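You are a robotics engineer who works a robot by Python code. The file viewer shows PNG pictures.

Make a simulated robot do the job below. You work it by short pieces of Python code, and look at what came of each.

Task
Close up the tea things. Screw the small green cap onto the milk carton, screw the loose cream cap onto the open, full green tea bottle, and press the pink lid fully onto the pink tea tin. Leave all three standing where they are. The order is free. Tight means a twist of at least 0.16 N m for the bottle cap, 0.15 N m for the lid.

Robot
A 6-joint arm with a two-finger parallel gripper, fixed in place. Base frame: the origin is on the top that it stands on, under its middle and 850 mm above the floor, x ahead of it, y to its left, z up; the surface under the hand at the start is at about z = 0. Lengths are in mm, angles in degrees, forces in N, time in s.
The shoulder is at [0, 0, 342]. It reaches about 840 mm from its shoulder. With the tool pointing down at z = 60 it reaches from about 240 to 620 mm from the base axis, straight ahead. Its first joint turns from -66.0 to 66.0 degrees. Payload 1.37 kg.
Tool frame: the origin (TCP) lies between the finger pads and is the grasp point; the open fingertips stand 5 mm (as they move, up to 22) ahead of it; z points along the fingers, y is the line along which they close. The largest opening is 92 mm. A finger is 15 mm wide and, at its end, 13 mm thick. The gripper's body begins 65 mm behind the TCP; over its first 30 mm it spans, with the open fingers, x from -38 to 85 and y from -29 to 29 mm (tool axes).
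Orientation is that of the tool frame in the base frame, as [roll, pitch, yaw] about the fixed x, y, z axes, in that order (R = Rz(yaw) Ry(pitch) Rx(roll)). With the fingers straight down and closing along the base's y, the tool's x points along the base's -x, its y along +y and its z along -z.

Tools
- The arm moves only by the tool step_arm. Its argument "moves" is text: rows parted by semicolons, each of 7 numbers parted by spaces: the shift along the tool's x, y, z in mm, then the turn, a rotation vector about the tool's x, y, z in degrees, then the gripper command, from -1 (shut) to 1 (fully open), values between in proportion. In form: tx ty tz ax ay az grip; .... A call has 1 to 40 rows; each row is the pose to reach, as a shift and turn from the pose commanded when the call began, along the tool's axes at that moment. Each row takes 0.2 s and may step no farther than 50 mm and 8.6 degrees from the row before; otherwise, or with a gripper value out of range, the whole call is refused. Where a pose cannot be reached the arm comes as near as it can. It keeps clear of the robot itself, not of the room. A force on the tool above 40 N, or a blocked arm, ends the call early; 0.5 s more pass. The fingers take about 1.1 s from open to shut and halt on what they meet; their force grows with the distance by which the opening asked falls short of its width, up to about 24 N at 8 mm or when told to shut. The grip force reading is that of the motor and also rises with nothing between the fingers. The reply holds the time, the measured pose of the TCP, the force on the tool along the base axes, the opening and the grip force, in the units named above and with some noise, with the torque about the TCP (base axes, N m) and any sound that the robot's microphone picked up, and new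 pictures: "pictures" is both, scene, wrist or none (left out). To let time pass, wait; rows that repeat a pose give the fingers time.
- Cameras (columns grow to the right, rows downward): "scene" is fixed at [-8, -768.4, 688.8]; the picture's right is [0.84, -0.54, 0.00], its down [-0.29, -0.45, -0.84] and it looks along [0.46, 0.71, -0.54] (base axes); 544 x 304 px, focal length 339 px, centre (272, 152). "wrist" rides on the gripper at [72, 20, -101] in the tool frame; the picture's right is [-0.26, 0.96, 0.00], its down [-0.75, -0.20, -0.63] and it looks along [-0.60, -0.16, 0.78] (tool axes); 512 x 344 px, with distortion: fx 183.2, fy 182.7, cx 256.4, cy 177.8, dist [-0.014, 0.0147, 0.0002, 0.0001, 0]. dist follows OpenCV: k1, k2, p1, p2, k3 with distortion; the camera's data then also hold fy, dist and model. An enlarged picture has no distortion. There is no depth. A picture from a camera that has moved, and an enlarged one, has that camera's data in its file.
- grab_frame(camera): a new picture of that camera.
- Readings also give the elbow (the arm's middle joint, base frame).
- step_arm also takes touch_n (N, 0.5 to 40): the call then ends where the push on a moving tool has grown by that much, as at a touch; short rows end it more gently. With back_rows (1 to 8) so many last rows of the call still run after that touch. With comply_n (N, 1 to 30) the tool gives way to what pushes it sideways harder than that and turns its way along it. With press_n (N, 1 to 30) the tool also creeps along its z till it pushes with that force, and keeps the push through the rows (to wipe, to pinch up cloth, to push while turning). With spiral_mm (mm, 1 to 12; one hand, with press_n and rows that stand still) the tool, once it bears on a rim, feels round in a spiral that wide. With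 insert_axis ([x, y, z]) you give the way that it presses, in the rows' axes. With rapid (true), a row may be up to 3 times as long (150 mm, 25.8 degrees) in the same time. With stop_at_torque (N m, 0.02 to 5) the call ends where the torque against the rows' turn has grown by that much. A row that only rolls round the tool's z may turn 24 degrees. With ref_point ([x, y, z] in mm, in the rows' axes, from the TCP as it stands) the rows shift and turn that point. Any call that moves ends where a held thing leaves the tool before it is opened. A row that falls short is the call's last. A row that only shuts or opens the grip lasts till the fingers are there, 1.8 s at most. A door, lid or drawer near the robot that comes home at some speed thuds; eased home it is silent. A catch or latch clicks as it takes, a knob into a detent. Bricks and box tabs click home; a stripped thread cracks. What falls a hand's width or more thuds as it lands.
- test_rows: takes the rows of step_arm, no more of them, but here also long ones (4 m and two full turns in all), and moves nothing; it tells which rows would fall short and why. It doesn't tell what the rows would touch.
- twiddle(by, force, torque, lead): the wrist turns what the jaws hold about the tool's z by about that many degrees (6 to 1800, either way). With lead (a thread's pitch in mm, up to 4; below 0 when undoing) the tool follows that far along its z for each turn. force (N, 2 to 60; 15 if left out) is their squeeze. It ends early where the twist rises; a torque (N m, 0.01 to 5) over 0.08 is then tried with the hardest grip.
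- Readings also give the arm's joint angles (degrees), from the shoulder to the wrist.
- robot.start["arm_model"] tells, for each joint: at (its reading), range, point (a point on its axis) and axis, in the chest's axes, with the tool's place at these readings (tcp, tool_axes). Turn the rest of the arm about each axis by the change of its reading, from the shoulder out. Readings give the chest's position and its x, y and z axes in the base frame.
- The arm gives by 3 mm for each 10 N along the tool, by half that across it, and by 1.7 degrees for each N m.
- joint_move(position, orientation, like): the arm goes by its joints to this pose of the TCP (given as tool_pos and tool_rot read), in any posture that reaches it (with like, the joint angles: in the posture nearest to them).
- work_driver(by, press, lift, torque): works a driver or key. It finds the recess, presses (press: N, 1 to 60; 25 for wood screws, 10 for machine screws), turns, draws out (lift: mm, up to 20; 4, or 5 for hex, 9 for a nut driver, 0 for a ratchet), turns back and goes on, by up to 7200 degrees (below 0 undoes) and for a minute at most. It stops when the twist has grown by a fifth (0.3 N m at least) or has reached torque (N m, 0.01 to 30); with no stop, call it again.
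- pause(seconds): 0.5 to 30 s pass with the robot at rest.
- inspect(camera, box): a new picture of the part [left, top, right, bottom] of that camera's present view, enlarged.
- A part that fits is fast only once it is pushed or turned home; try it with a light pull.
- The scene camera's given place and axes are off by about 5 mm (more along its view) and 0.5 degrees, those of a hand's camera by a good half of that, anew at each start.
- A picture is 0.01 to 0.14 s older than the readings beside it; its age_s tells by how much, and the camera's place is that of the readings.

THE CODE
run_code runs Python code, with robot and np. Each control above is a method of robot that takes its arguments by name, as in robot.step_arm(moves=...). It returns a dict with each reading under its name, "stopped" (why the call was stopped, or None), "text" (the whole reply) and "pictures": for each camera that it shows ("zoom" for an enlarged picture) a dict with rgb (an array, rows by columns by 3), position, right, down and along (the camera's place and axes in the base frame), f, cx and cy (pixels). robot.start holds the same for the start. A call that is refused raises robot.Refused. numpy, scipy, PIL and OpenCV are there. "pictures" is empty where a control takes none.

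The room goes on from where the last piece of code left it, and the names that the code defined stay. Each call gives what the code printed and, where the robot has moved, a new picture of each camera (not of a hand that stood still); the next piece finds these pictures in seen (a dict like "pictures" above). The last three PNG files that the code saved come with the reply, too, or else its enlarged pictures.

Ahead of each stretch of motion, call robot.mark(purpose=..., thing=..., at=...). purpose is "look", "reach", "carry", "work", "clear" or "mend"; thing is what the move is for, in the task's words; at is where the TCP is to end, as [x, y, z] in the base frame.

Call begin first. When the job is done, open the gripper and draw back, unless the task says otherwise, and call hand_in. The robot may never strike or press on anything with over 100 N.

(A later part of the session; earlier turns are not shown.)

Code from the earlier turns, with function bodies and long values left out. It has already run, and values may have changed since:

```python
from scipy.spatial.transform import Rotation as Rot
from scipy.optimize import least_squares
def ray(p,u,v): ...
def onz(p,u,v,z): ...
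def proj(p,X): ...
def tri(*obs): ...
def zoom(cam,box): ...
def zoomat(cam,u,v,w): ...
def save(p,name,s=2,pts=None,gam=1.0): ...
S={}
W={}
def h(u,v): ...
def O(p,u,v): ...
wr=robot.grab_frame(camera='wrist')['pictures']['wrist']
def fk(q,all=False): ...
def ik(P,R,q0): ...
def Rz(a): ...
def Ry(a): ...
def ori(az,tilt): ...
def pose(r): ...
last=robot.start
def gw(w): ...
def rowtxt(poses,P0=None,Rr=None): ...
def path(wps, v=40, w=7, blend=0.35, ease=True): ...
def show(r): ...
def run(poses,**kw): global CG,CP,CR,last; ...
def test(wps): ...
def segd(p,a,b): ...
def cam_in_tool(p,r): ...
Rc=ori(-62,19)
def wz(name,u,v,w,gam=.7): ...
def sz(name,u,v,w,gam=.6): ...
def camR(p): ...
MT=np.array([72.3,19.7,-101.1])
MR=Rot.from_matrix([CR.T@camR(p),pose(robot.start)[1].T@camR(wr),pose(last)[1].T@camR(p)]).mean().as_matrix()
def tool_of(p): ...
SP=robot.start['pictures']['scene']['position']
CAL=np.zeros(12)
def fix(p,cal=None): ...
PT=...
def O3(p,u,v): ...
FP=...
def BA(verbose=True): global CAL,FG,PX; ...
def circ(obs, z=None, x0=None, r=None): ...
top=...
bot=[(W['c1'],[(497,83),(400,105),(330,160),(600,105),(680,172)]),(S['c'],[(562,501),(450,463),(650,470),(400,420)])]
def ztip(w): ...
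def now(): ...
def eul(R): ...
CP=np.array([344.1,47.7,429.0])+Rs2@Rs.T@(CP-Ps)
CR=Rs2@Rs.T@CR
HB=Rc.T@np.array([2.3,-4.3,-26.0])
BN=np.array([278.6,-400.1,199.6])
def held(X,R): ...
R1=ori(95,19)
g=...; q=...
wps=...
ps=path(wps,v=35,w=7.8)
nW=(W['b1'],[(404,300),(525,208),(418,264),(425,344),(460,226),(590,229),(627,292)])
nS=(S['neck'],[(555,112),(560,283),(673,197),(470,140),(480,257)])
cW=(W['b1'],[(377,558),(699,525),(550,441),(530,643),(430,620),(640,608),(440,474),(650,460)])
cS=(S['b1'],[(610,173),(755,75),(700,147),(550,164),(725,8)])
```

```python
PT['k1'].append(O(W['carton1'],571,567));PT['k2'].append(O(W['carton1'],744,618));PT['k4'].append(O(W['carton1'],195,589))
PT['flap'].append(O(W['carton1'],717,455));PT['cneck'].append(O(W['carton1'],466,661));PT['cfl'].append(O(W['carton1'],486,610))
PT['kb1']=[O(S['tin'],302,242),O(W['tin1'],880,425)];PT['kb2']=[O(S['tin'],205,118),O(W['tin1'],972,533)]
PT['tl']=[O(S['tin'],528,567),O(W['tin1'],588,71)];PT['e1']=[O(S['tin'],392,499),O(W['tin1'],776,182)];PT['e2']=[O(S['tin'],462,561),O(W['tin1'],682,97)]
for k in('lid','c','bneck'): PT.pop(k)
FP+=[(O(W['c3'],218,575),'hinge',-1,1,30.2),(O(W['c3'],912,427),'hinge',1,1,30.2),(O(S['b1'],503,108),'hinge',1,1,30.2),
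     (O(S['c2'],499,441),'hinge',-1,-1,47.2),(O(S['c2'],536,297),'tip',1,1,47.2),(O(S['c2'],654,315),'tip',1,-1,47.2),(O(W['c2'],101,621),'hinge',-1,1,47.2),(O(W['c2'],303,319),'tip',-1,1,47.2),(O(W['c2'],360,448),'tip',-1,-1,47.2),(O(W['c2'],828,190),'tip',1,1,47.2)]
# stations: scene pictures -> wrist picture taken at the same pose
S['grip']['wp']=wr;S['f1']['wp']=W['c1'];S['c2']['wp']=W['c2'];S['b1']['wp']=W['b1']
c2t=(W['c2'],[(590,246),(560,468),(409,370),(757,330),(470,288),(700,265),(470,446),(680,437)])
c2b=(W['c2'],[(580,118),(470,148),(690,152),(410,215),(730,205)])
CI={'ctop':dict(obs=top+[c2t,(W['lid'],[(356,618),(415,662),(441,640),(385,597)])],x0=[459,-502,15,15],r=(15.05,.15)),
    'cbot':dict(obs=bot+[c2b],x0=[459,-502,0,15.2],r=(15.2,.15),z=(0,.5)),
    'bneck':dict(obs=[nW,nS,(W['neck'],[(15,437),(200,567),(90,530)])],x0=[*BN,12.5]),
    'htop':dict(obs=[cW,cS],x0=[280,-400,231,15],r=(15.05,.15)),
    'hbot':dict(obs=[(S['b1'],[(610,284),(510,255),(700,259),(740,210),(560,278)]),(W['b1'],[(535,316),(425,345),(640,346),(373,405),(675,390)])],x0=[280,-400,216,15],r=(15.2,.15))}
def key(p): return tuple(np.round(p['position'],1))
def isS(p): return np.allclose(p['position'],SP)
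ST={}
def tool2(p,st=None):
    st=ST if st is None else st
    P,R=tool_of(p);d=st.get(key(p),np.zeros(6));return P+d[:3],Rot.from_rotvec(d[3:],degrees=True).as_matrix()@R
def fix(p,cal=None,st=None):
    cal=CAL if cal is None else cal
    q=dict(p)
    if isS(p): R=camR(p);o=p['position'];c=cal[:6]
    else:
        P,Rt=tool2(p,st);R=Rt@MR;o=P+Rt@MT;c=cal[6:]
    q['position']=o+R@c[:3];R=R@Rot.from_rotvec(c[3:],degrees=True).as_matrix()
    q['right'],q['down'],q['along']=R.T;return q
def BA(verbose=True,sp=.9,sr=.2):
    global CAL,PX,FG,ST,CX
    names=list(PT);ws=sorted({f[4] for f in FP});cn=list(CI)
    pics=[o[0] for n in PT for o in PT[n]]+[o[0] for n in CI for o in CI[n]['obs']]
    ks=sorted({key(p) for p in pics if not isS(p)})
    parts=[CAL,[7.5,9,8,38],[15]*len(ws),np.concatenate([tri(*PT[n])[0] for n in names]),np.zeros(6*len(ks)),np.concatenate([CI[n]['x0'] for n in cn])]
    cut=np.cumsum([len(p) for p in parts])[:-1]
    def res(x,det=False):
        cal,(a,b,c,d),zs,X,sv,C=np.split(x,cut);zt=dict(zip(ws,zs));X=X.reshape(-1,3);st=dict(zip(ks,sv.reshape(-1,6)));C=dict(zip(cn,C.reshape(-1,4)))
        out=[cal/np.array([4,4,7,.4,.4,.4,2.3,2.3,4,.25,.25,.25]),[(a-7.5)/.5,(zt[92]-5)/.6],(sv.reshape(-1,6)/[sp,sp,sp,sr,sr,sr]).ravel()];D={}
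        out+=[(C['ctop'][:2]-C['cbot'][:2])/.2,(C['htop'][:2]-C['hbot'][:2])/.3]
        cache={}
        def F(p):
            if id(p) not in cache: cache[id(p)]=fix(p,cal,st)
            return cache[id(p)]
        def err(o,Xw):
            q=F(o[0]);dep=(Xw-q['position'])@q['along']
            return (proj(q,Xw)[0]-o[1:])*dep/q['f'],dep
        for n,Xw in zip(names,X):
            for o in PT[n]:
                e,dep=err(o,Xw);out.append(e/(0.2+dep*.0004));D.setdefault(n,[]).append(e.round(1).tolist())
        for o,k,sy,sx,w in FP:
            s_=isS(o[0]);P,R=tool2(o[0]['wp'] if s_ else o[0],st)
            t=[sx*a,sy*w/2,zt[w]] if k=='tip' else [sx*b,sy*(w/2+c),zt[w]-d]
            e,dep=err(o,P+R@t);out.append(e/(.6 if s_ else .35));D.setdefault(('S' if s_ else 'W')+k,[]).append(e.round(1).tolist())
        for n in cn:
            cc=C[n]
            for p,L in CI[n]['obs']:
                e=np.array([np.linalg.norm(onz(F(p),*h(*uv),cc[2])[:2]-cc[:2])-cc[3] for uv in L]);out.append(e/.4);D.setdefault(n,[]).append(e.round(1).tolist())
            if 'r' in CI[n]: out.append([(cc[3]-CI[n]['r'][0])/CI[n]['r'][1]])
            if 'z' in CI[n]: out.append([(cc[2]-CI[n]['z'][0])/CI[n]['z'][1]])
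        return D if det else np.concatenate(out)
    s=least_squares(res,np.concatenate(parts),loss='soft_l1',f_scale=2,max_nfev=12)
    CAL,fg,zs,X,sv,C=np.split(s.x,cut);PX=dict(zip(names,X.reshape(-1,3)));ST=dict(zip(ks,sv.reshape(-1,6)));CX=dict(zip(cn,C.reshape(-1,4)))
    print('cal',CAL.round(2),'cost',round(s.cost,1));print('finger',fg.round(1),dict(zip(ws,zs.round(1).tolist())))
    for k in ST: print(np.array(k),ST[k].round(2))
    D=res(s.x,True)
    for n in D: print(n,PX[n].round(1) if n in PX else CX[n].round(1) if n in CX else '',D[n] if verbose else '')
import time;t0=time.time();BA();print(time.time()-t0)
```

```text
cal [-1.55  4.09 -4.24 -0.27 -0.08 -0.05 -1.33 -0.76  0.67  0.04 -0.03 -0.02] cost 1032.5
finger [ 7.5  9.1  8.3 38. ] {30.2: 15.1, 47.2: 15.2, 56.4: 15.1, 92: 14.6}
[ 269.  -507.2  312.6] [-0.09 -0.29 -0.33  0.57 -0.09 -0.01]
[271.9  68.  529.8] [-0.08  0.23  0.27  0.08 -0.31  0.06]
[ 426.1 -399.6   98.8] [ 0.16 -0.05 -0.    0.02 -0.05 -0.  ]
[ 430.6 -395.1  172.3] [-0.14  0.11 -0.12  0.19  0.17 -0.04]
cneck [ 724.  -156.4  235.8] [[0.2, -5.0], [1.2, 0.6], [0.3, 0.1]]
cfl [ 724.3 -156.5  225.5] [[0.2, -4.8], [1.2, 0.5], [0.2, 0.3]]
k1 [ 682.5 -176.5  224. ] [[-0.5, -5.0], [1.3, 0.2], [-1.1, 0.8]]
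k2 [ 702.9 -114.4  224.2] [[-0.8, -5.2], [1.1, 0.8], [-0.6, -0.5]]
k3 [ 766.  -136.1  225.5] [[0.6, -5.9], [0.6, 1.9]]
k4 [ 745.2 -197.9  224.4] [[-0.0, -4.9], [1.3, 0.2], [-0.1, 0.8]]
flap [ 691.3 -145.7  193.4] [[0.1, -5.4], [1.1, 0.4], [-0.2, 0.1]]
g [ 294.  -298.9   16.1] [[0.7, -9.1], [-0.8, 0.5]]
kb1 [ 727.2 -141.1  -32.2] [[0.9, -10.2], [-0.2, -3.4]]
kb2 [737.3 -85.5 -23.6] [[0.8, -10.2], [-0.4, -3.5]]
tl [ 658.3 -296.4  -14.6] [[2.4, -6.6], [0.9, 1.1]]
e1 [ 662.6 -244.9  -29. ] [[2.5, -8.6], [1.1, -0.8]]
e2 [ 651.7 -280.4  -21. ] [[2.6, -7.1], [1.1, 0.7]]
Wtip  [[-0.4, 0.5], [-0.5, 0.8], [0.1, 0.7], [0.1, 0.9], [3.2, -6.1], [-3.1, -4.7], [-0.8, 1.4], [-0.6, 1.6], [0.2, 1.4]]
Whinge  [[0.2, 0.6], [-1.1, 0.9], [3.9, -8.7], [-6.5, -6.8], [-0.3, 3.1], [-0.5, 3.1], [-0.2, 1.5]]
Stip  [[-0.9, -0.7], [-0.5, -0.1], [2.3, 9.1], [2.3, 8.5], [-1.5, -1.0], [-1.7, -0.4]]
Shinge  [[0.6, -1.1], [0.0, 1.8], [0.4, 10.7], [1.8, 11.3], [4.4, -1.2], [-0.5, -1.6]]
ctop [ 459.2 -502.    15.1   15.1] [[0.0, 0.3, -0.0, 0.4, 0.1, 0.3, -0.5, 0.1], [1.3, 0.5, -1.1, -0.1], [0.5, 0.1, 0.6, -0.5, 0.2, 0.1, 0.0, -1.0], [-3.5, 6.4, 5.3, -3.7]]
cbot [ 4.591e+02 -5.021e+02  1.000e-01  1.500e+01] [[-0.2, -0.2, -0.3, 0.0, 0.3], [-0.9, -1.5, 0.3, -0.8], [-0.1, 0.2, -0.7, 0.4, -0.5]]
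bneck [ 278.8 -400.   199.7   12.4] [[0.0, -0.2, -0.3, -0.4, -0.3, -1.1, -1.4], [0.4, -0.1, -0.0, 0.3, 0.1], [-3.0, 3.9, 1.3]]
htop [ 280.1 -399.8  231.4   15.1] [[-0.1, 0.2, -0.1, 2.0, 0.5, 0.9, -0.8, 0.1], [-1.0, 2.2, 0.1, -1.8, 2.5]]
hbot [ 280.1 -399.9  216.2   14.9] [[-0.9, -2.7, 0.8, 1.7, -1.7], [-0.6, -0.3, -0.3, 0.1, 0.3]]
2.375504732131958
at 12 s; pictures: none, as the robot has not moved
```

```python
import scipy.optimize as so
def least_squares(f,x0,**kw):
    if 'max_nfev' in kw:
        s=so.least_squares(f,x0,method='lm',max_nfev=8*len(x0))
        return so.least_squares(f,s.x,loss='soft_l1',f_scale=2,x_scale='jac',max_nfev=15)
    return so.least_squares(f,x0,**kw)
t0=time.time();BA();print(time.time()-t0)
```

```text
cal [-1.22  5.58 -2.49 -0.21 -0.06  0.13 -1.6  -0.58  0.19  0.21 -0.04  0.11] cost 43.5
finger [ 7.5  8.4  9.7 38.3] {30.2: 21.4, 47.2: 18.7, 56.4: 17.2, 92: 4.7}
[ 269.  -507.2  312.6] [-0.59 -0.72  0.78 -0.07  0.12 -0.07]
[271.9  68.  529.8] [ 0.16 -0.54 -0.6  -0.05  0.   -0.07]
[ 426.1 -399.6   98.8] [ 0.92  0.75  0.15  0.02 -0.05  0.02]
[ 430.6 -395.1  172.3] [-0.28  0.64 -0.14  0.04  0.06 -0.01]
cneck [ 721.7 -160.5  231.2] [[0.4, -0.2], [-0.1, 0.1], [0.1, -0.1]]
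cfl [ 722.1 -160.6  220.9] [[0.5, 0.0], [-0.0, 0.0], [0.1, 0.0]]
k1 [ 679.8 -180.4  219.5] [[-0.7, -0.2], [0.1, -0.6], [-0.3, 0.1]]
k2 [ 700.6 -118.3  219.5] [[-1.0, -0.4], [-0.1, 0.1], [-0.2, -0.2]]
k3 [ 763.5 -139.8  219.4] [[-0.0, 0.1], [0.0, 0.0]]
k4 [ 742.6 -202.2  219.8] [[0.1, -0.1], [0.0, -0.3], [-0.0, 0.1]]
flap [ 689.2 -149.9  188.8] [[0.4, -0.4], [-0.1, 0.1], [0.2, -0.2]]
g [ 289.3 -303.3    9.7] [[-0.7, 0.2], [-0.0, 0.3]]
kb1 [ 6.814e+02 -1.807e+02 -5.000e-01] [[-0.4, -0.2], [-0.1, -0.1]]
kb2 [ 699.6 -121.9    0. ] [[0.5, 0.1], [0.2, 0.1]]
tl [ 621.5 -321.5   12.6] [[0.1, 0.5], [0.0, 0.2]]
e1 [ 610.7 -284.1   13.5] [[-0.1, -0.2], [-0.0, -0.1]]
e2 [ 609.1 -310.7   12.7] [[0.1, 0.3], [0.0, 0.1]]
Wtip  [[0.3, -0.2], [0.1, -0.1], [-0.2, 0.0], [-0.1, 0.1], [0.9, 0.2], [-0.2, 0.2], [0.0, -0.2], [0.1, -0.1], [-0.1, 0.0]]
Whinge  [[0.2, 0.3], [-0.0, 0.3], [-0.5, 0.2], [-0.1, -0.3], [0.1, 0.1], [0.1, -0.1], [-0.0, 0.3]]
Stip  [[-0.3, -0.4], [0.2, 0.2], [0.1, -0.2], [0.3, -0.8], [-0.1, -0.2], [-0.2, 0.4]]
Shinge  [[-0.0, -0.0], [-0.1, 0.7], [-0.2, 0.6], [-0.2, 0.9], [1.2, 0.6], [-0.2, -0.0]]
ctop [ 459.2 -501.4   14.7   15.2] [[0.1, 0.1, 0.1, 0.1, 0.1, -0.0, -0.3, -0.0], [0.0, -0.1, -0.2, 0.1], [0.1, 0.3, 0.0, -0.0, -0.4, 0.1, -0.2, -0.4], [0.2, 0.4, 0.4, 0.7]]
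cbot [ 459.2 -501.5    0.    15.2] [[-0.0, 0.0, -0.0, 0.1, 0.1], [0.1, -0.1, 0.3, 0.3], [0.0, -0.0, -0.4, -0.1, -0.1]]
bneck [ 278.6 -400.3  199.8   12.3] [[0.1, 0.1, -0.2, -0.5, -0.1, -0.6, -0.9], [0.2, 0.4, -0.1, 0.2, 0.5], [0.2, 0.4, 0.1]]
htop [ 279.4 -403.7  235.2   14.9] [[-0.3, -0.2, 0.1, 0.4, -0.6, -0.4, -0.5, 0.1], [0.0, 0.3, -0.3, -0.0, 0.2]]
hbot [ 279.5 -403.7  220.8   15.1] [[0.3, -0.4, 0.3, -0.1, 0.2], [-0.1, -0.0, -0.2, -0.2, -0.1]]
4.477834224700928
at 12 s; pictures: none, as the robot has not moved
```

```python
p=zoomat('wrist',250,160,120);W['c4']=p
a=W['c3']['rgb'].astype(float).mean(2);b=p['rgb'].astype(float).mean(2)
im=np.stack([a,b,b],2);q=dict(p);q['rgb']=im.astype(np.uint8);save(q,'cmp.png',gam=.7)
def ring(c,r,n=40,R=np.eye(3)):
    t=np.linspace(0,2*np.pi,n,endpoint=False);return np.array(c)+np.c_[r*np.cos(t),r*np.sin(t),0*t]@R.T
P,R=tool2(W['b1']);cb=P+R@HB;print(P,cb)
s=zoomat('scene',297,220,64);S['b2']=s;s['wp']=W['b1']
pts=np.r_[ring(cb,15.2),ring(cb+[0,0,14.8],15.2),ring(BN,12.4),[P+R@[sx*7.5,sy*15.1,21.4] for sx in(-1,1) for sy in(-1,1)],[P+R@[sx*8.4,sy*24.8,21.4-38.3] for sx in(-1,1) for sy in(-1,1)]]
save(s,'ov.png',gam=.6,pts=proj(fix(s),pts));save(W['b1'],'ov2.png',gam=.6,pts=proj(fix(W['b1']),pts))
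```

```text
[ 279.80755397 -405.22196142  241.55067607] [ 279.48263872 -400.35217056  215.55145644]
at 12 s; pictures: cmp.png, ov.png, ov2.png
```

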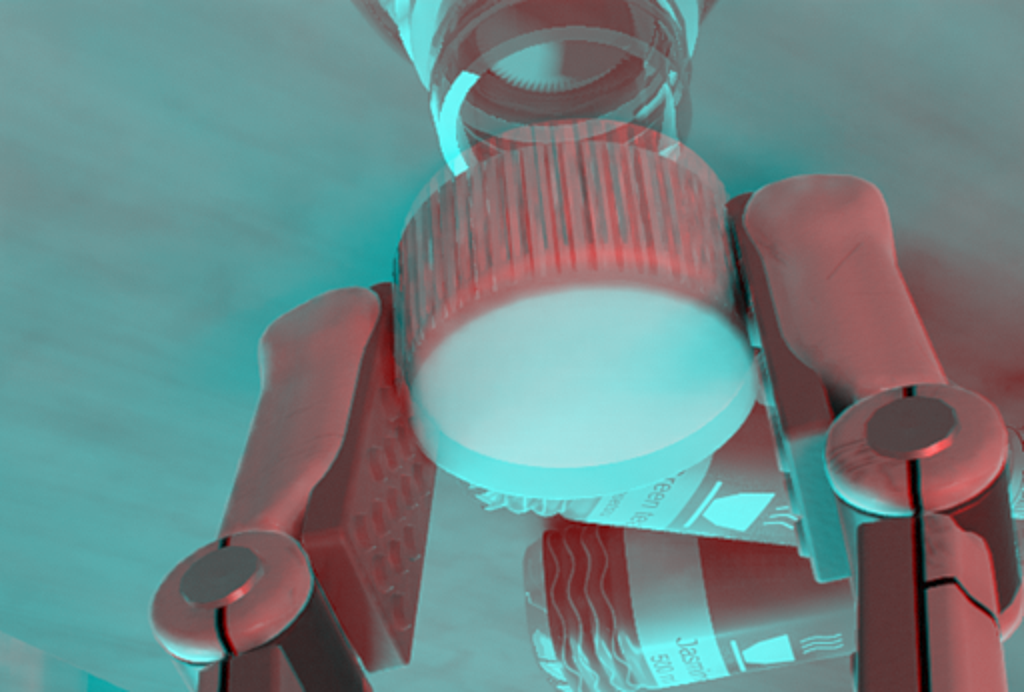

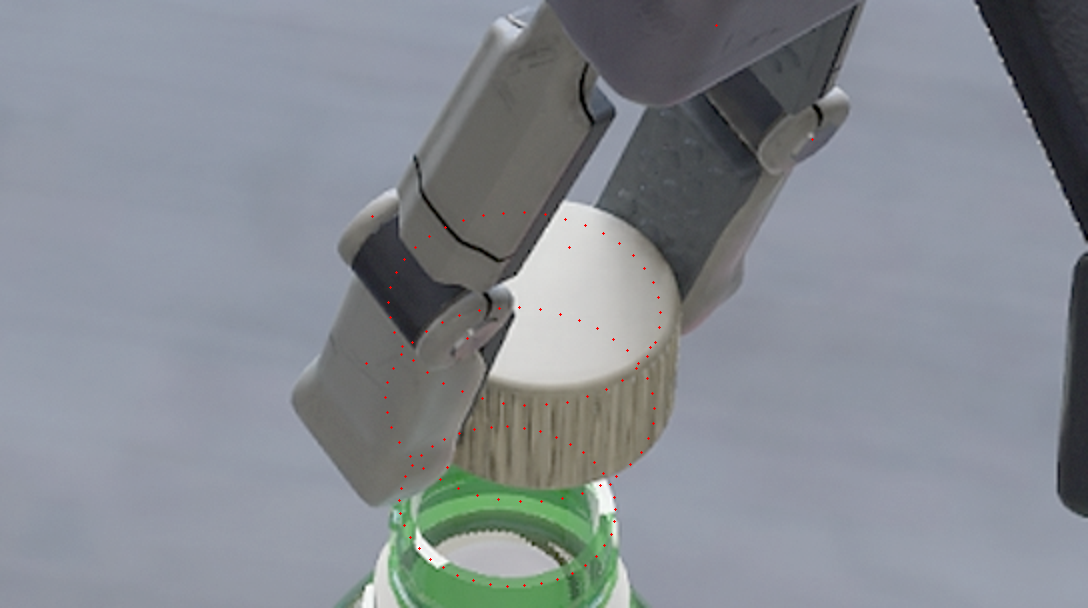

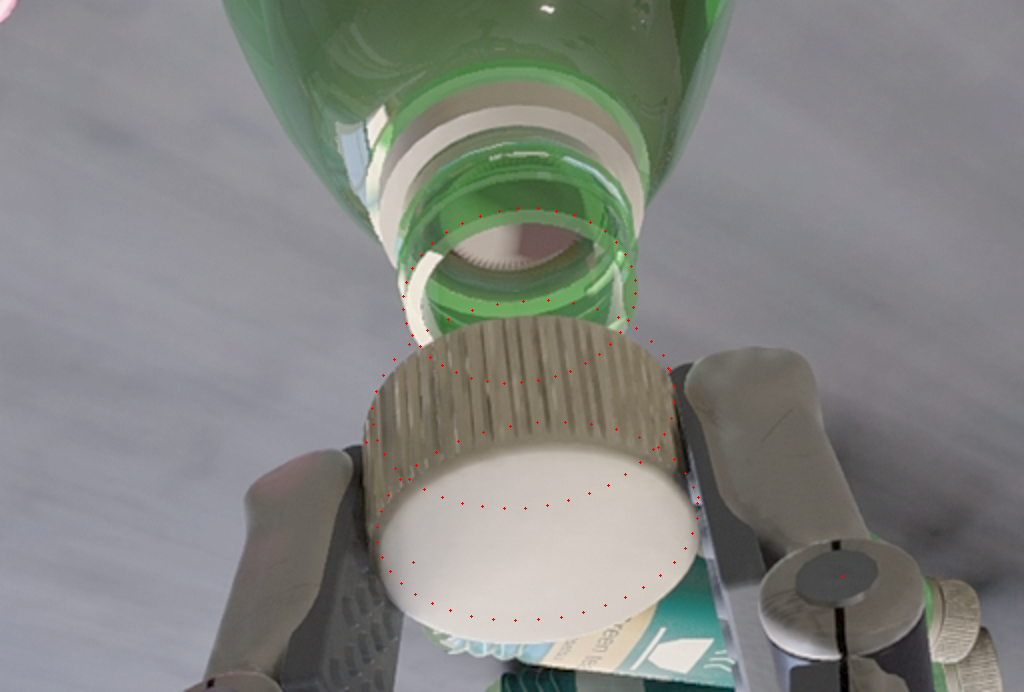

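```python
from scipy.ndimage import map_coordinates, gaussian_filter
from scipy.spatial import ConvexHull
def edges(p,X,angs,rad=4,n=160):
    # search image edges near the outline of convex point set X; angs: ranges of outward normal (deg, image, 0=right, 90=down)
    uv=proj(fix(p),X);H=uv[ConvexHull(uv).vertices];H=np.r_[H,H[:1]]
    s=np.r_[0,np.cumsum(np.linalg.norm(np.diff(H,axis=0),axis=1))];t=np.linspace(0,s[-1],n,endpoint=False)
    Q=np.c_[np.interp(t,s,H[:,0]),np.interp(t,s,H[:,1])];T=np.roll(Q,-1,0)-np.roll(Q,1,0);N=np.c_[T[:,1],-T[:,0]];N/=np.linalg.norm(N,axis=1)[:,None]
    if ((Q-Q.mean(0))*N).sum()<0:N=-N
    im=gaussian_filter((p['rgb']/255.)**.6,(.7,.7,0));out=[]
    for q,nn in zip(Q,N):
        a=np.degrees(np.arctan2(nn[1],nn[0]))
        if not any((a-lo)%360<=(hi-lo) for lo,hi in angs):continue
        d=np.arange(-rad,rad+.01,.25);L=q+d[:,None]*nn
        if L.min()<1 or L[:,0].max()>im.shape[1]-2 or L[:,1].max()>im.shape[0]-2: continue
        v=np.stack([map_coordinates(im[...,c],[L[:,1],L[:,0]],order=3,prefilter=False) for c in range(3)],1)
        g=np.linalg.norm(np.gradient(v,axis=0),axis=1);k=g.argmax()
        if 0<k<len(d)-1 and g[k]>.004:out.append(L[k])
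    return np.array(out)
def hulld(q,X,E):
    eq=ConvexHull(proj(q,X)).equations;return (E@eq[:,:2].T+eq[:,2]).max(1)
def fitsil(model,x0,views,prior=None,rads=(6,3,2.5)):
    x=np.array(x0,float);qs=[fix(p) for p,_ in views]
    for rad in rads:
        Es=[edges(p,model(x),a,rad) for p,a in views]
        def f(x):
            X=model(x);return np.concatenate([hulld(q,X,E) for q,E in zip(qs,Es)]+([prior(x)] if prior else []))
        s=so.least_squares(lambda d:f(x+d),np.zeros(len(x)),loss='cauchy',f_scale=.6,diff_step=None,x_scale=1.);x=x+s.x
    print(x.round(2),[ (len(E),round(float(np.median(np.abs(hulld(q,model(x),E)))),2)) for q,E in zip(qs,Es)],'sd',(.5*np.sqrt(np.diag(np.linalg.pinv(s.jac.T@s.jac)))).round(2))
    return x,Es
def capm(c,tx,ty,rb,rt,hh,fl=.8):
    R=Rot.from_rotvec([tx,ty,0],degrees=True).as_matrix();c=np.array(c)
    return np.concatenate([ring(c+R[:,2]*z,r,90,R) for z,r in[(0,rb),(hh-fl,rt),(hh-.3*fl,rt-.3*fl),(hh,rt-fl)]])
x,Es=fitsil(lambda x:capm(x[:3],0,0,*x[3:]),[459.2,-501.5,0,15.2,15.2,15],[(S['c'],[(0,360)]),(W['c1'],[(0,360)]),(W['c2'],[(0,360)])]);shape=x[3:]
for nm in('c2','c3'):
    x,Es=fitsil(lambda x:capm(x[:3],x[3],x[4],*shape),[459.2,-501.5,0,0,0],[(W[nm],[(0,360)])])
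    P,R=tool2(W[nm]);print(nm,R.T@(x[:3]-P))
x,Es=fitsil(lambda x:capm(x[:3],x[3],x[4],*shape),[279.5,-402,219.5,0,0],[(W['c4'],[(0,360)])])
P,R=tool2(W['c4']);print('now',R.T@(x[:3]-P))
x,Es=fitsil(lambda x:capm(x[:3],x[3],x[4],*shape),[279.5,-403,220,0,0],[(W['c4'],[(0,360)]),(S['b2'],[(-85,125)])])
print('now both',R.T@(x[:3]-P));xc=x
save(W['c4'],'e1.png',gam=.6,pts=Es[0]);save(S['b2'],'e2.png',gam=.6,pts=Es[1])
```

```text
[ 4.5912e+02 -5.0143e+02  3.5000e-01  1.5380e+01  1.5380e+01  1.4660e+01] [(150, 0.49), (159, 0.25), (157, 0.27)] sd [0.01 0.01 0.04 0.02 0.02 0.04]
[ 4.5919e+02 -5.0184e+02  8.0000e-02 -7.6000e-01 -9.0000e-02] [(156, 0.23)] sd [0.05 0.11 0.09 0.2  0.2 ]
c2 [ 3.80945306 -0.03072099 26.70652607]
[ 4.5823e+02 -5.0271e+02 -8.0000e-02 -1.0600e+00  2.0000e-01] [(152, 0.16)] sd [0.05 0.12 0.1  0.2  0.23]
c3 [ 3.78335489 -0.09669041 26.86531008]
[ 2.7977e+02 -4.0223e+02  2.1987e+02  1.9400e+00 -2.1000e-01] [(140, 0.36)] sd [0.04 0.16 0.12 0.27 0.27]
now [ 4.24227287 -0.14088391 21.46686391]
[ 279.76 -402.65  220.12    1.63   -0.68] [(146, 0.57), (91, 0.29)] sd [0.03 0.07 0.05 0.2  0.23]
now both [ 4.55757848 -0.10115984 21.10068553]
at 12 s; pictures: e1.png, e2.png
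```

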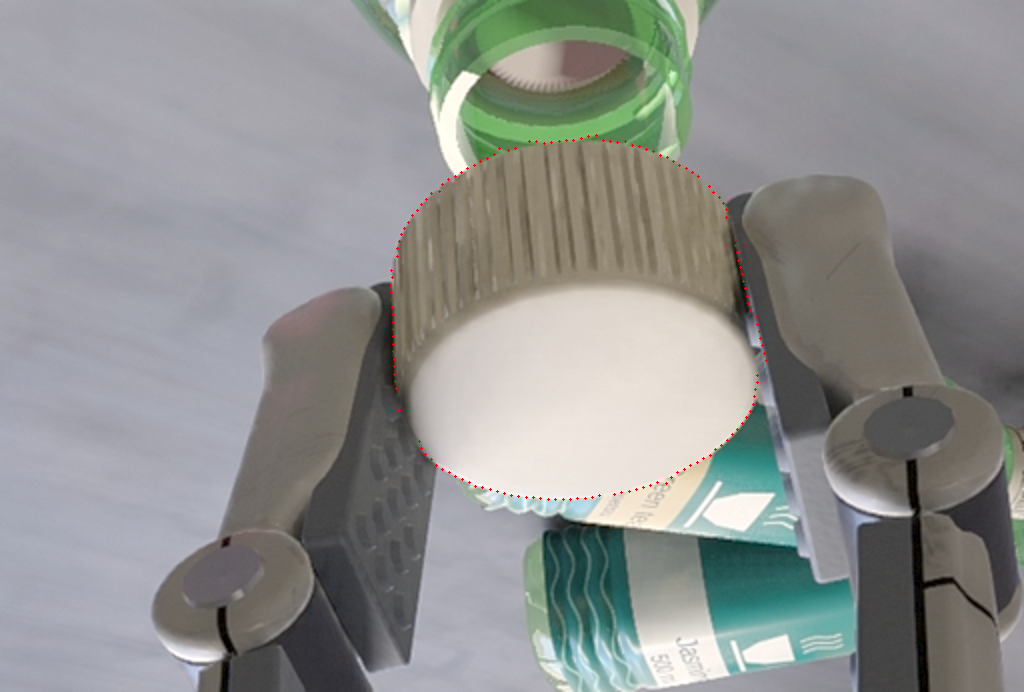

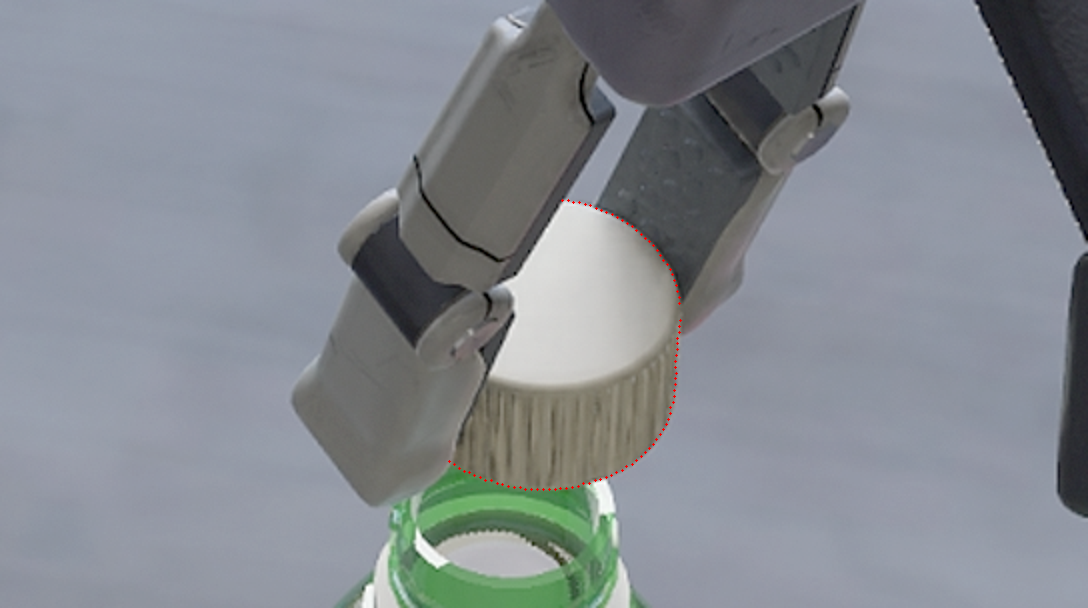

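```python
FP=[f for f in FP if f[0][0] is not S['b1']]+[(O(S['b2'],468,342),'hinge',1,1,30.2),(O(S['b2'],808,142),'hinge',-1,1,30.2)]
HB=np.array([4.4,0,21.3]);TL=17.8;R1=ori(95,TL);BC=np.array([278.1,-399.9,199.8])
zs=[17,12,7,4,2.5]+list(np.arange(1.3,-13,-1.1))
robot.mark(purpose='carry',thing='cream cap onto the green tea bottle',at=held(BC+[0,0,-8],R1).round(1).tolist())
r=run([(held(BC+[0,0,z],R1),R1,-1) for z in zs],touch_n=2.5)
P,R=pose(r);print('cap bottom',P+R@HB)
wz('b3',250,160,120);sz('b3',295,232,64)
```

```text
clock: 15.6
tool_pos: [279.4, -402.8, 214.6]
tool_rot: [-179.9, 18.2, -85.1]
force: [0.8, 1.6, 0.1]
moment: [0.12, -0.15, -0.04]
grip_width: 30.0
gripper_force: 24.1
joint angles: [58.5, 51.3, 0.0, 75.3, 8.6, 69.8, -157.5]
elbow: [152.3, -252.8, 538.4]
joints allow a turn about the tool's z of: [330.0, -10.0]
chest position: [-1.2, 0.2, 342.8]
chest axes: [[1.0, 0.0, 0.0], [0.0, 1.0, 0.0], [0.0, 0.0, 1.0]]
stopped in row 15: the force on the tool changed by as much as was asked; the commanded pose now lies on the row's line, as far along as the tool got
cap bottom [ 279.22581668 -400.3330155   192.99135248]
at 16 s; pictures: scene, wrist, wb3.png, sb3.png
```

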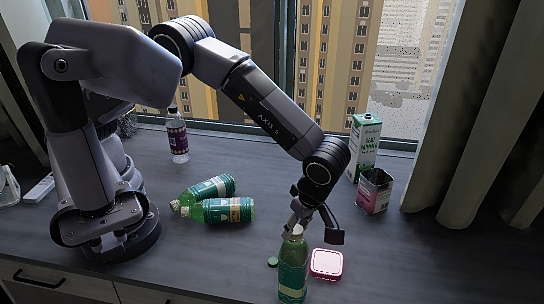

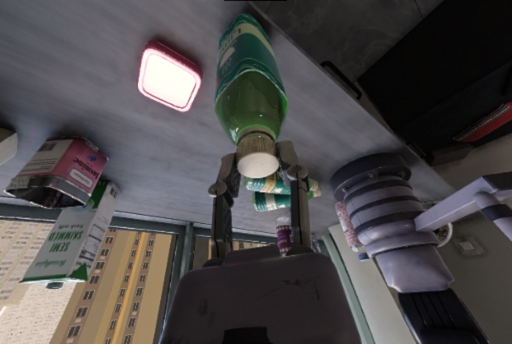

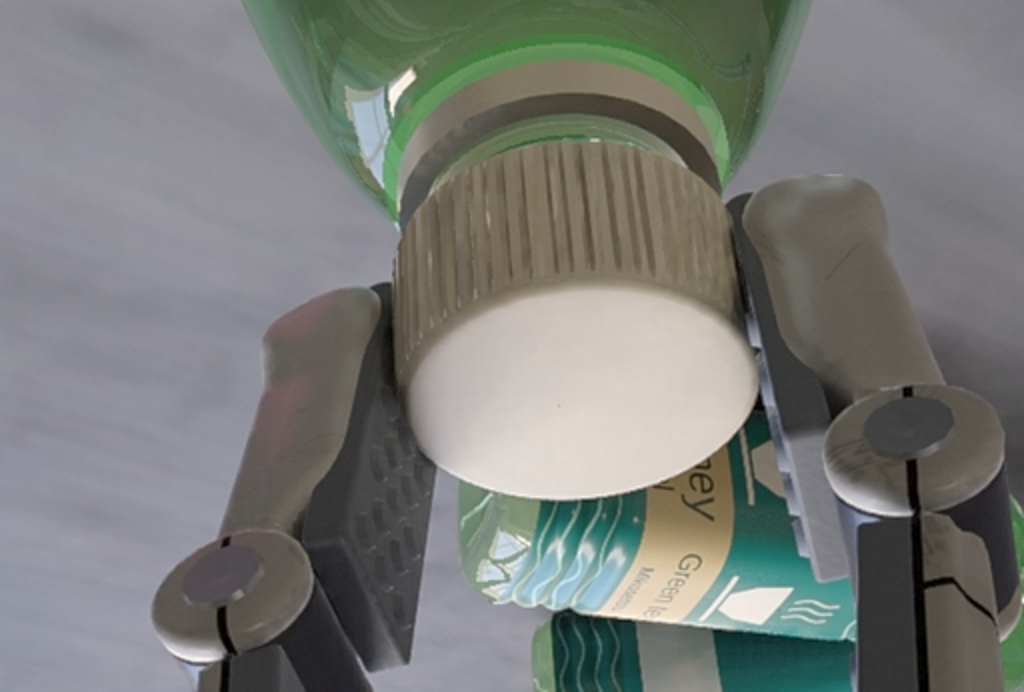

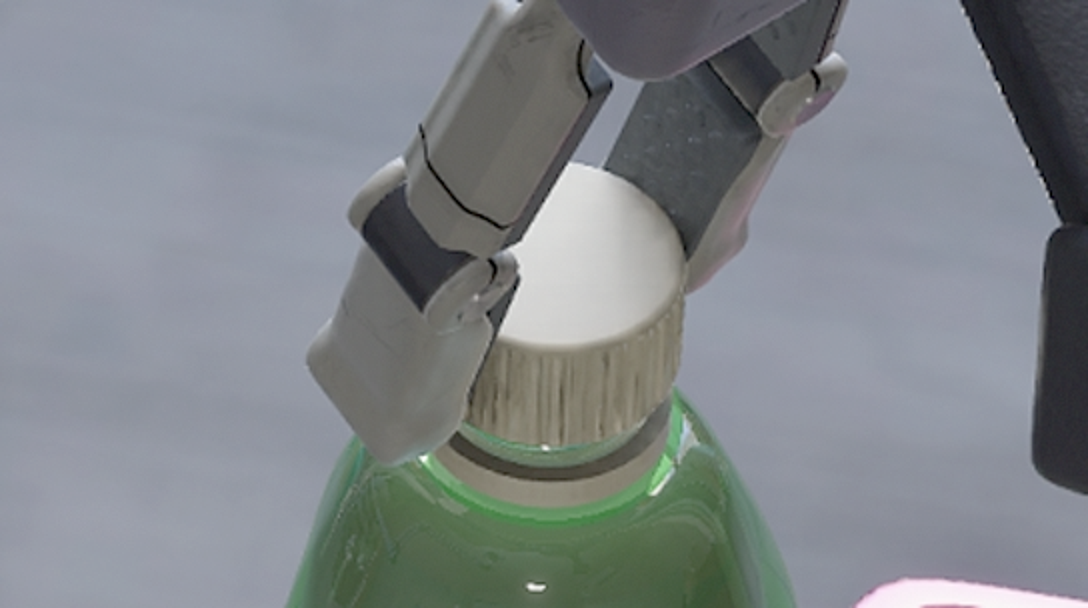

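```python
CR=R1;CP=held(BC+[0,0,-6.8],R1);AZ=95
def turn(deg,step=8.3,pitch=2.7,**kw):
    # clockwise (seen from above) about the vertical through the held cap
    global CP,CR,AZ
    c=CP+CR@HB;Rs=CR.copy();n=int(np.ceil(deg/step+.8));wt=np.ones(n);wt[0]=.5;wt[-1]=.7
    an=np.cumsum(wt)/wt.sum()*deg
    ps=[(held(c-[0,0,pitch*a/360],Rz(-a)@Rs),Rz(-a)@Rs,-1) for a in an]
    if 'press_n' in kw: kw['insert_axis']=(Rs.T@[0,0,-1]).round(4).tolist()
    Rb=pose(last)[1]
    r=run(ps,**kw);P,R=pose(r)
    if r['stopped']:
        M=R@Rb.T;d=(-np.degrees(np.arctan2(M[1,0],M[0,0]))+10)%360-10
    else: d=deg
    CR=Rz(-d)@Rs;m=P+R@HB;CP=held([c[0],c[1],m[2]],CR);AZ-=d
    print('turned',round(d,1),'az',round(AZ,1),'cap bottom',m.round(1));return r
robot.mark(purpose='work',thing='screw the cream cap onto the green tea bottle',at=held(BC+[0,0,-9],ori(-215,TL)).round(1).tolist())
r=turn(75,press_n=6,stop_at_torque=0.12)
wz('b4',250,160,120);sz('b4',295,262,150)
```

```text
clock: 18.0
tool_pos: [276.4, -402.5, 213.4]
tool_rot: [-179.3, 17.8, -159.7]
force: [1.8, 0.5, 5.7]
moment: [-0.13, -0.17, 0.05]
grip_width: 30.0
gripper_force: 24.0
joint angles: [62.4, 42.3, 0.0, 95.7, 26.7, 42.2, -102.5]
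elbow: [122.3, -233.3, 589.5]
joints allow a turn about the tool's z of: [270.0, -70.0]
chest position: [-1.2, 0.2, 342.8]
chest axes: [[1.0, 0.0, 0.0], [0.0, 1.0, -0.0001], [0.0, 0.0001, 1.0]]
turned 75 az 20 cap bottom [ 278.7 -401.9  191.8]
at 18 s; pictures: scene, wrist, wb4.png, sb4.png
```

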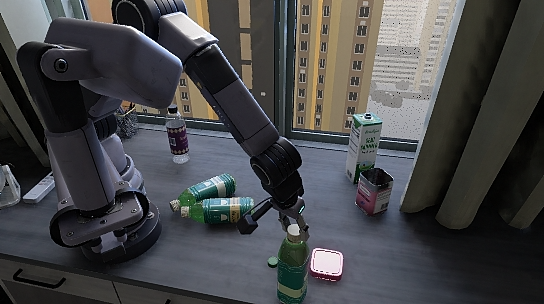

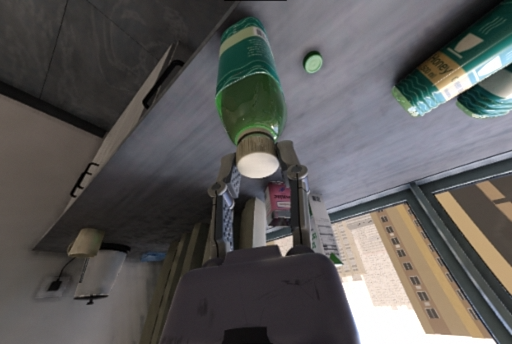

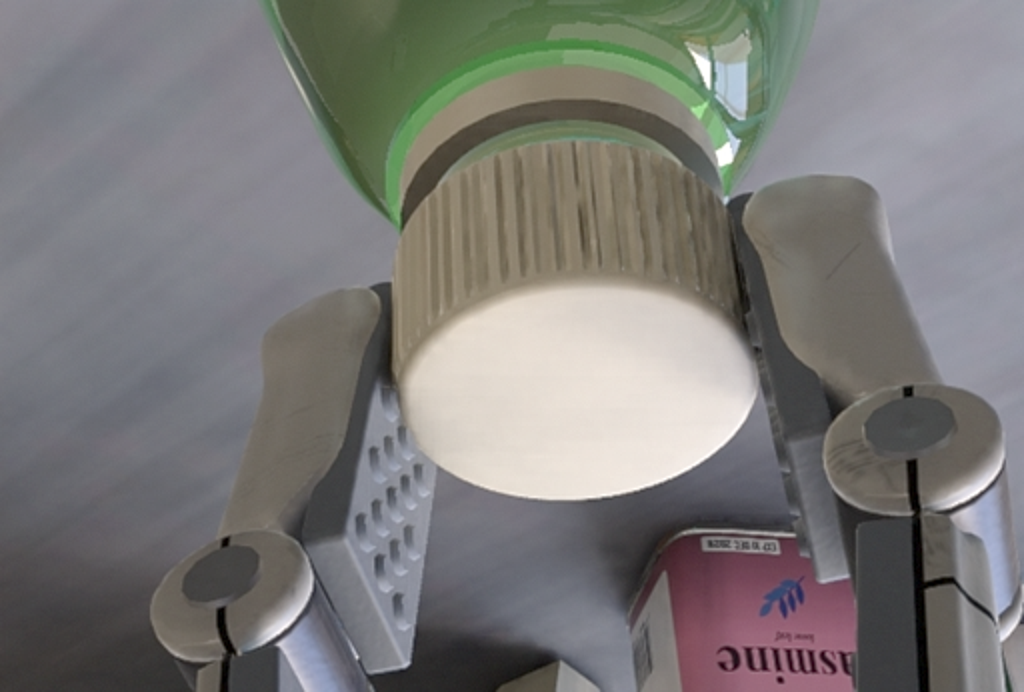

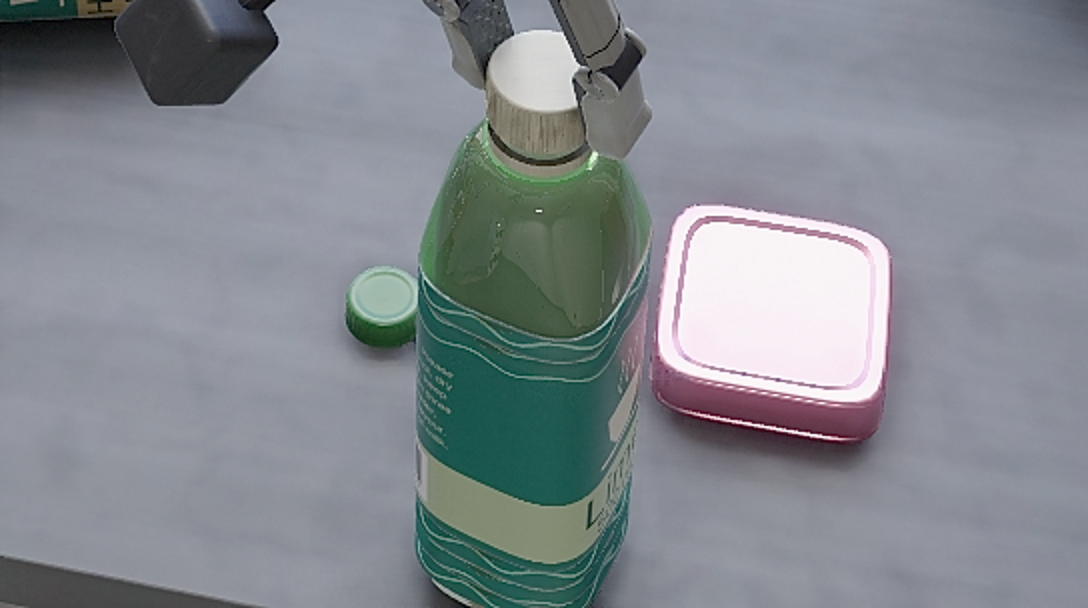

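```python
wz('g1',313,62,60)
r=turn(240,press_n=6,stop_at_torque=0.12)
wz('b5',250,160,120);sz('b5',295,262,150)
```

```text
clock: 24.4
tool_pos: [280.0, -401.1, 212.0]
tool_rot: [-179.7, 17.8, -39.7]
force: [-1.2, 1.2, 8.3]
moment: [0.2, -0.11, 0.03]
grip_width: 30.0
gripper_force: 24.2
joint angles: [53.5, 52.3, 0.0, 73.7, -4.2, 71.3, 168.2]
elbow: [179.6, -243.9, 539.6]
joints allow a turn about the tool's z of: [0.0, -340.0]
chest position: [-1.2, 0.2, 342.8]
chest axes: [[1.0, 0.0, 0.0001], [0.0, 1.0, -0.0001], [-0.0001, 0.0001, 1.0]]
turned 240 az -220 cap bottom [ 278.3 -399.5  190.4]
at 24 s; pictures: scene, wrist, wg1.png, wb5.png, sb5.png
```

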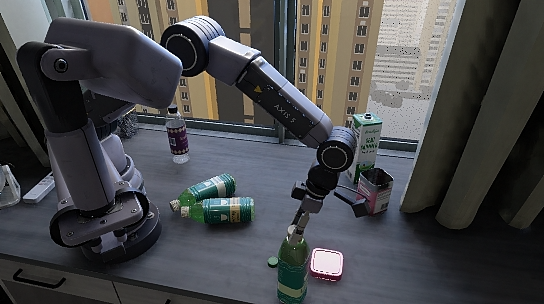

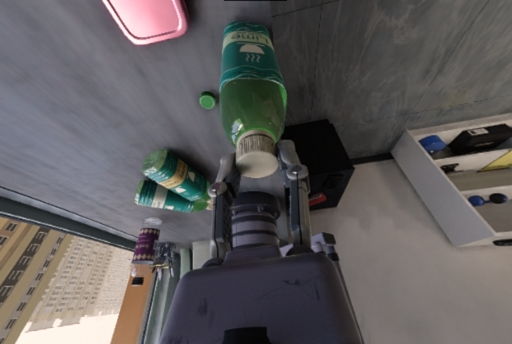

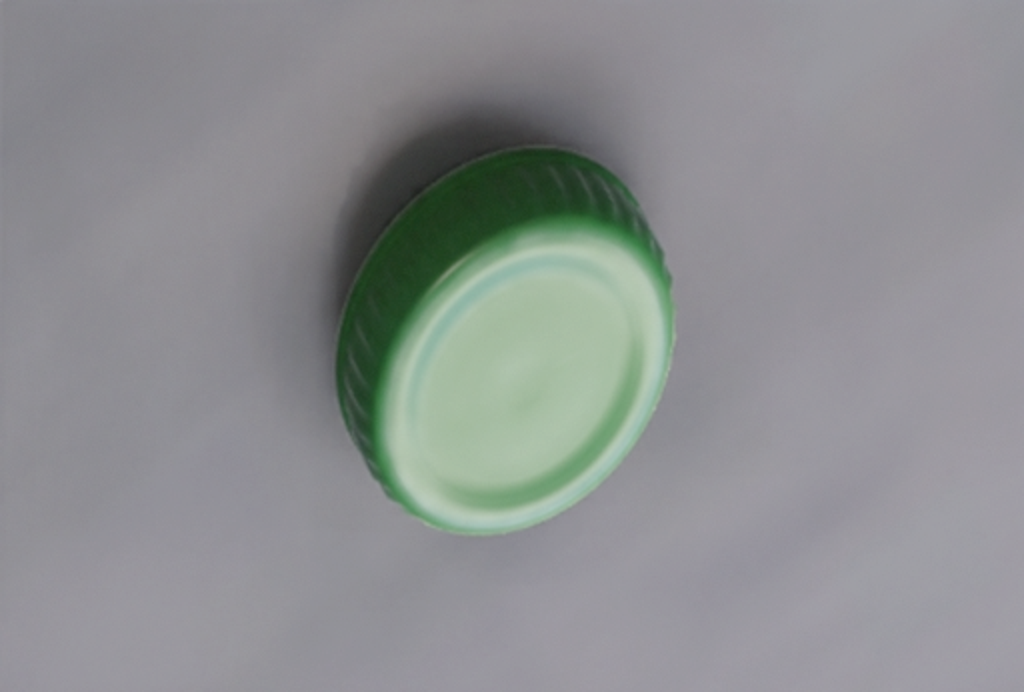

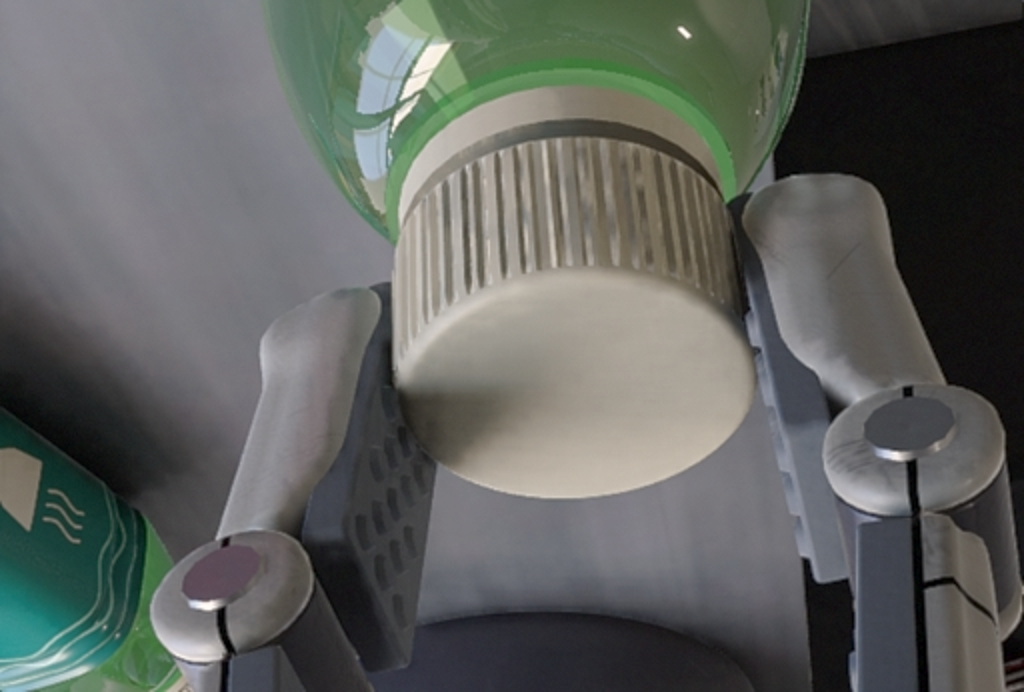

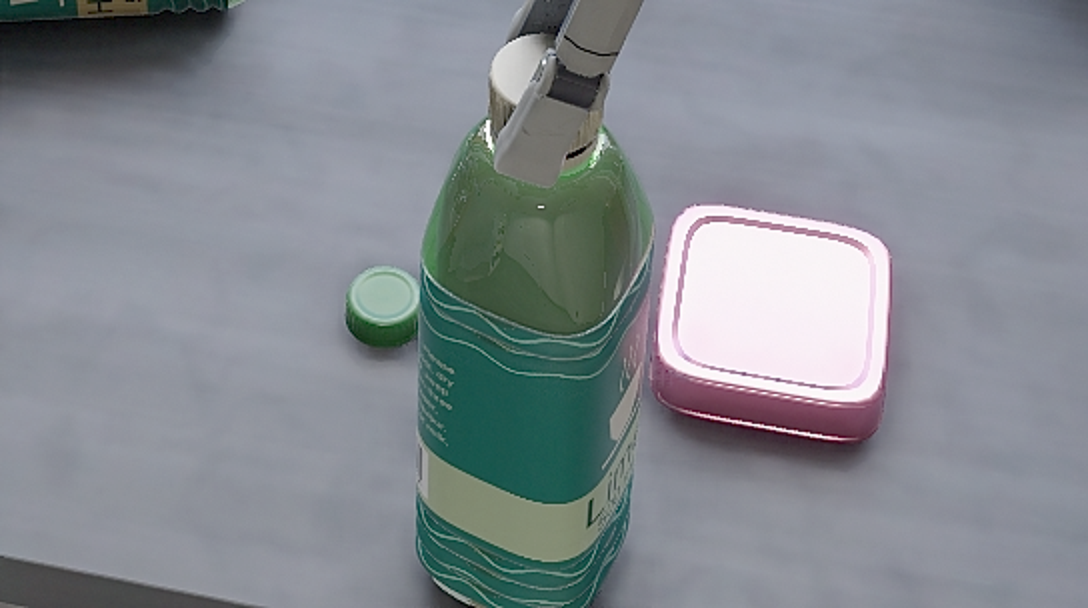

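```python
wz('g2',207,100,60);wz('lid2',145,30,100)
robot.mark(purpose='work',thing='cream cap: new grip for the next stroke',at=[278.1,-399.9,213.3])
g=gw(48)
r=run([(CP,CR,g)])
P,R=pose(r);print('off',P-CP);CP[2]=P[2]
Pv=np.array([278.1,-399.9,213.3])
r=run(path([(Pv,ori(-200,0),g)],w=8,ease=False))
r=run([(Pv,ori(a,0),g) for a in list(np.linspace(-188,80,13))+[90]])
p=wz('b6',250,160,120);sz('b6',295,232,64)
x,Es=fitsil(lambda x:capm(x[:3],0,0,*shape),[278.8,-400.2,190.4],[(p,[(0,360)])],rads=(10,5,3))
P,R=tool2(p);print(R.T@(x[:3]-P))
```

```text
Traceback (most recent call last):
  File "code27", line 2, in <module>
    wz('g2',207,100,60);wz('lid2',145,30,100)
                        ~~^^^^^^^^^^^^^^^^^^^
  File "code11", line 3, in wz
    p=zoomat('wrist',u,v,w);p['tool']=pose(last);p['w']=last['grip_width'];W[name]=p;save(p,'w'+name+'.png',gam=gam);return p
  File "code2", line 33, in zoomat
    return zoom(cam,[int(round(u-w/2)),int(round(v-h/2)),int(round(u+w/2)),int(round(v+h/2))])
  File "code2", line 30, in zoom
    return robot.inspect(camera=cam,box=box)['pictures']['zoom']
           ~~~~~~~~~~~~~^^^^^^^^^^^^^^^^^^^^
Refused: -4 is not a number from 0 to 344
at 24 s; pictures: wg2.png
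```

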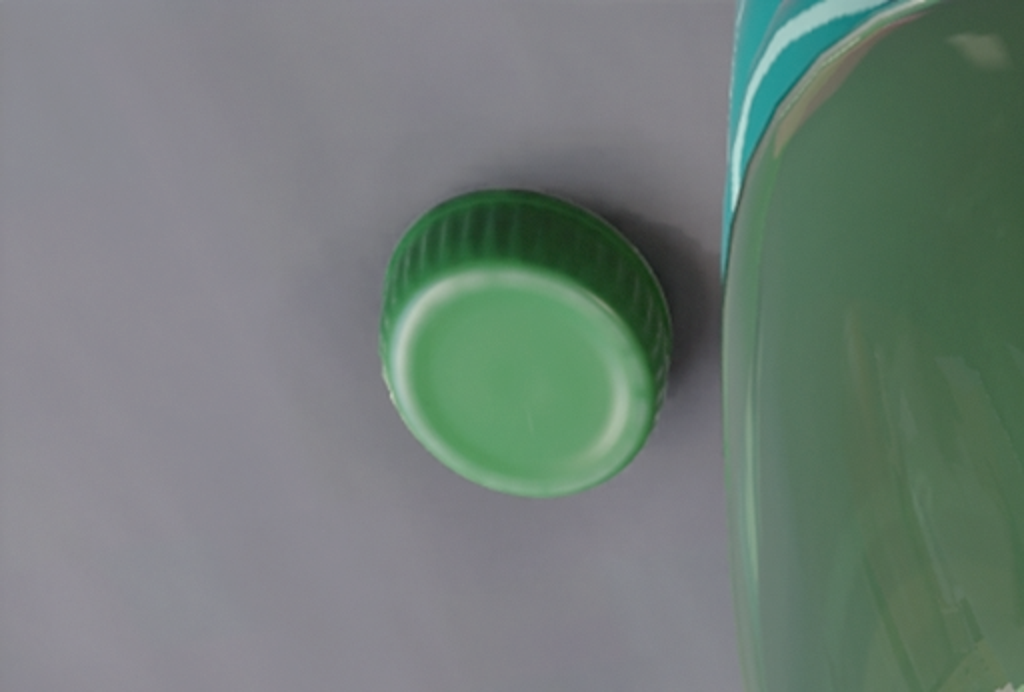

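```python
def zoomat(cam,u,v,w):
    Wd,Hd=(544,304) if cam=='scene' else (512,344);hh=w*Hd/Wd
    u=np.clip(u,w/2,Wd-w/2);v=np.clip(v,hh/2,Hd-hh/2)
    return zoom(cam,[int(round(u-w/2)),int(round(v-hh/2)),int(round(u+w/2)),int(round(v+hh/2))])
robot.mark(purpose='work',thing='cream cap: new grip for the next stroke',at=[278.1,-399.9,213.3])
g=gw(48)
r=run([(CP,CR,g)])
P,R=pose(r);print('off',P-CP);CP[2]=P[2]
Pv=np.array([278.1,-399.9,213.3])
r=run(path([(Pv,ori(-200,0),g)],w=8,ease=False))
r=run([(Pv,ori(a,0),g) for a in list(np.linspace(-188,80,13))+[90]])
p=wz('b6',250,160,120);sz('b6',295,232,64)
x,Es=fitsil(lambda x:capm(x[:3],0,0,*shape),[278.8,-400.2,190.4],[(p,[(0,360)])],rads=(10,5,3))
P,R=tool2(p);print(R.T@(x[:3]-P))
```

```text
clock: 25.6
tool_pos: [280.1, -400.8, 212.0]
tool_rot: [-179.7, 17.8, -39.7]
force: [-0.6, 0.1, -0.1]
mean force: [0.13, 0.1, 0.07]
moment: [0.05, -0.02, -0.01]
grip_width: 48.7
gripper_force: 0.0
joint angles: [53.5, 52.3, 0.0, 73.8, -4.2, 71.3, 168.3]
elbow: [179.6, -243.9, 539.6]
joints allow a turn about the tool's z of: [0.0, -340.0]
chest position: [-1.2, 0.2, 342.8]
chest axes: [[1.0, 0.0, 0.0], [0.0, 1.0, 0.0], [0.0, 0.0, 1.0]]
off [ 2.21290254e-01  5.92514692e-01 -2.77998103e-04]
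clock: 27.1
tool_pos: [280.1, -400.5, 209.4]
tool_rot: [179.8, 0.0, -20.0]
force: [-0.9, -0.5, -0.6]
moment: [-0.03, 0.02, 0.0]
grip_width: 48.7
gripper_force: 0.1
joint angles: [55.2, 43.3, 0.0, 91.9, 0.0, 44.7, 144.7]
elbow: [151.9, -218.4, 580.7]
joints allow a turn about the tool's z of: [20.0, -310.0]
chest position: [-1.2, 0.2, 342.8]
chest axes: [[1.0, 0.0, 0.0], [0.0, 1.0, 0.0], [0.0, 0.0, 1.0]]
clock: 30.2
tool_pos: [280.1, -400.4, 209.2]
tool_rot: [179.8, 0.3, -89.7]
force: [0.1, -0.4, 0.3]
moment: [0.0, -0.03, -0.01]
grip_width: 48.7
gripper_force: 0.0
joint angles: [55.2, 43.4, 0.0, 91.6, 0.1, 45.2, -145.7]
elbow: [152.4, -222.4, 579.7]
joints allow a turn about the tool's z of: [310.0, -20.0]
chest position: [-1.2, 0.2, 342.8]
chest axes: [[1.0, 0.0, 0.0], [0.0, 1.0, 0.0], [0.0, 0.0, 1.0]]
[ 278.23 -401.45  189.15] [(136, 0.34)] sd [0.02 0.08 0.1 ]
[ 0.8129198  0.4834547 19.7348887]
at 30 s; pictures: scene, wrist, wb6.png, sb6.png
```

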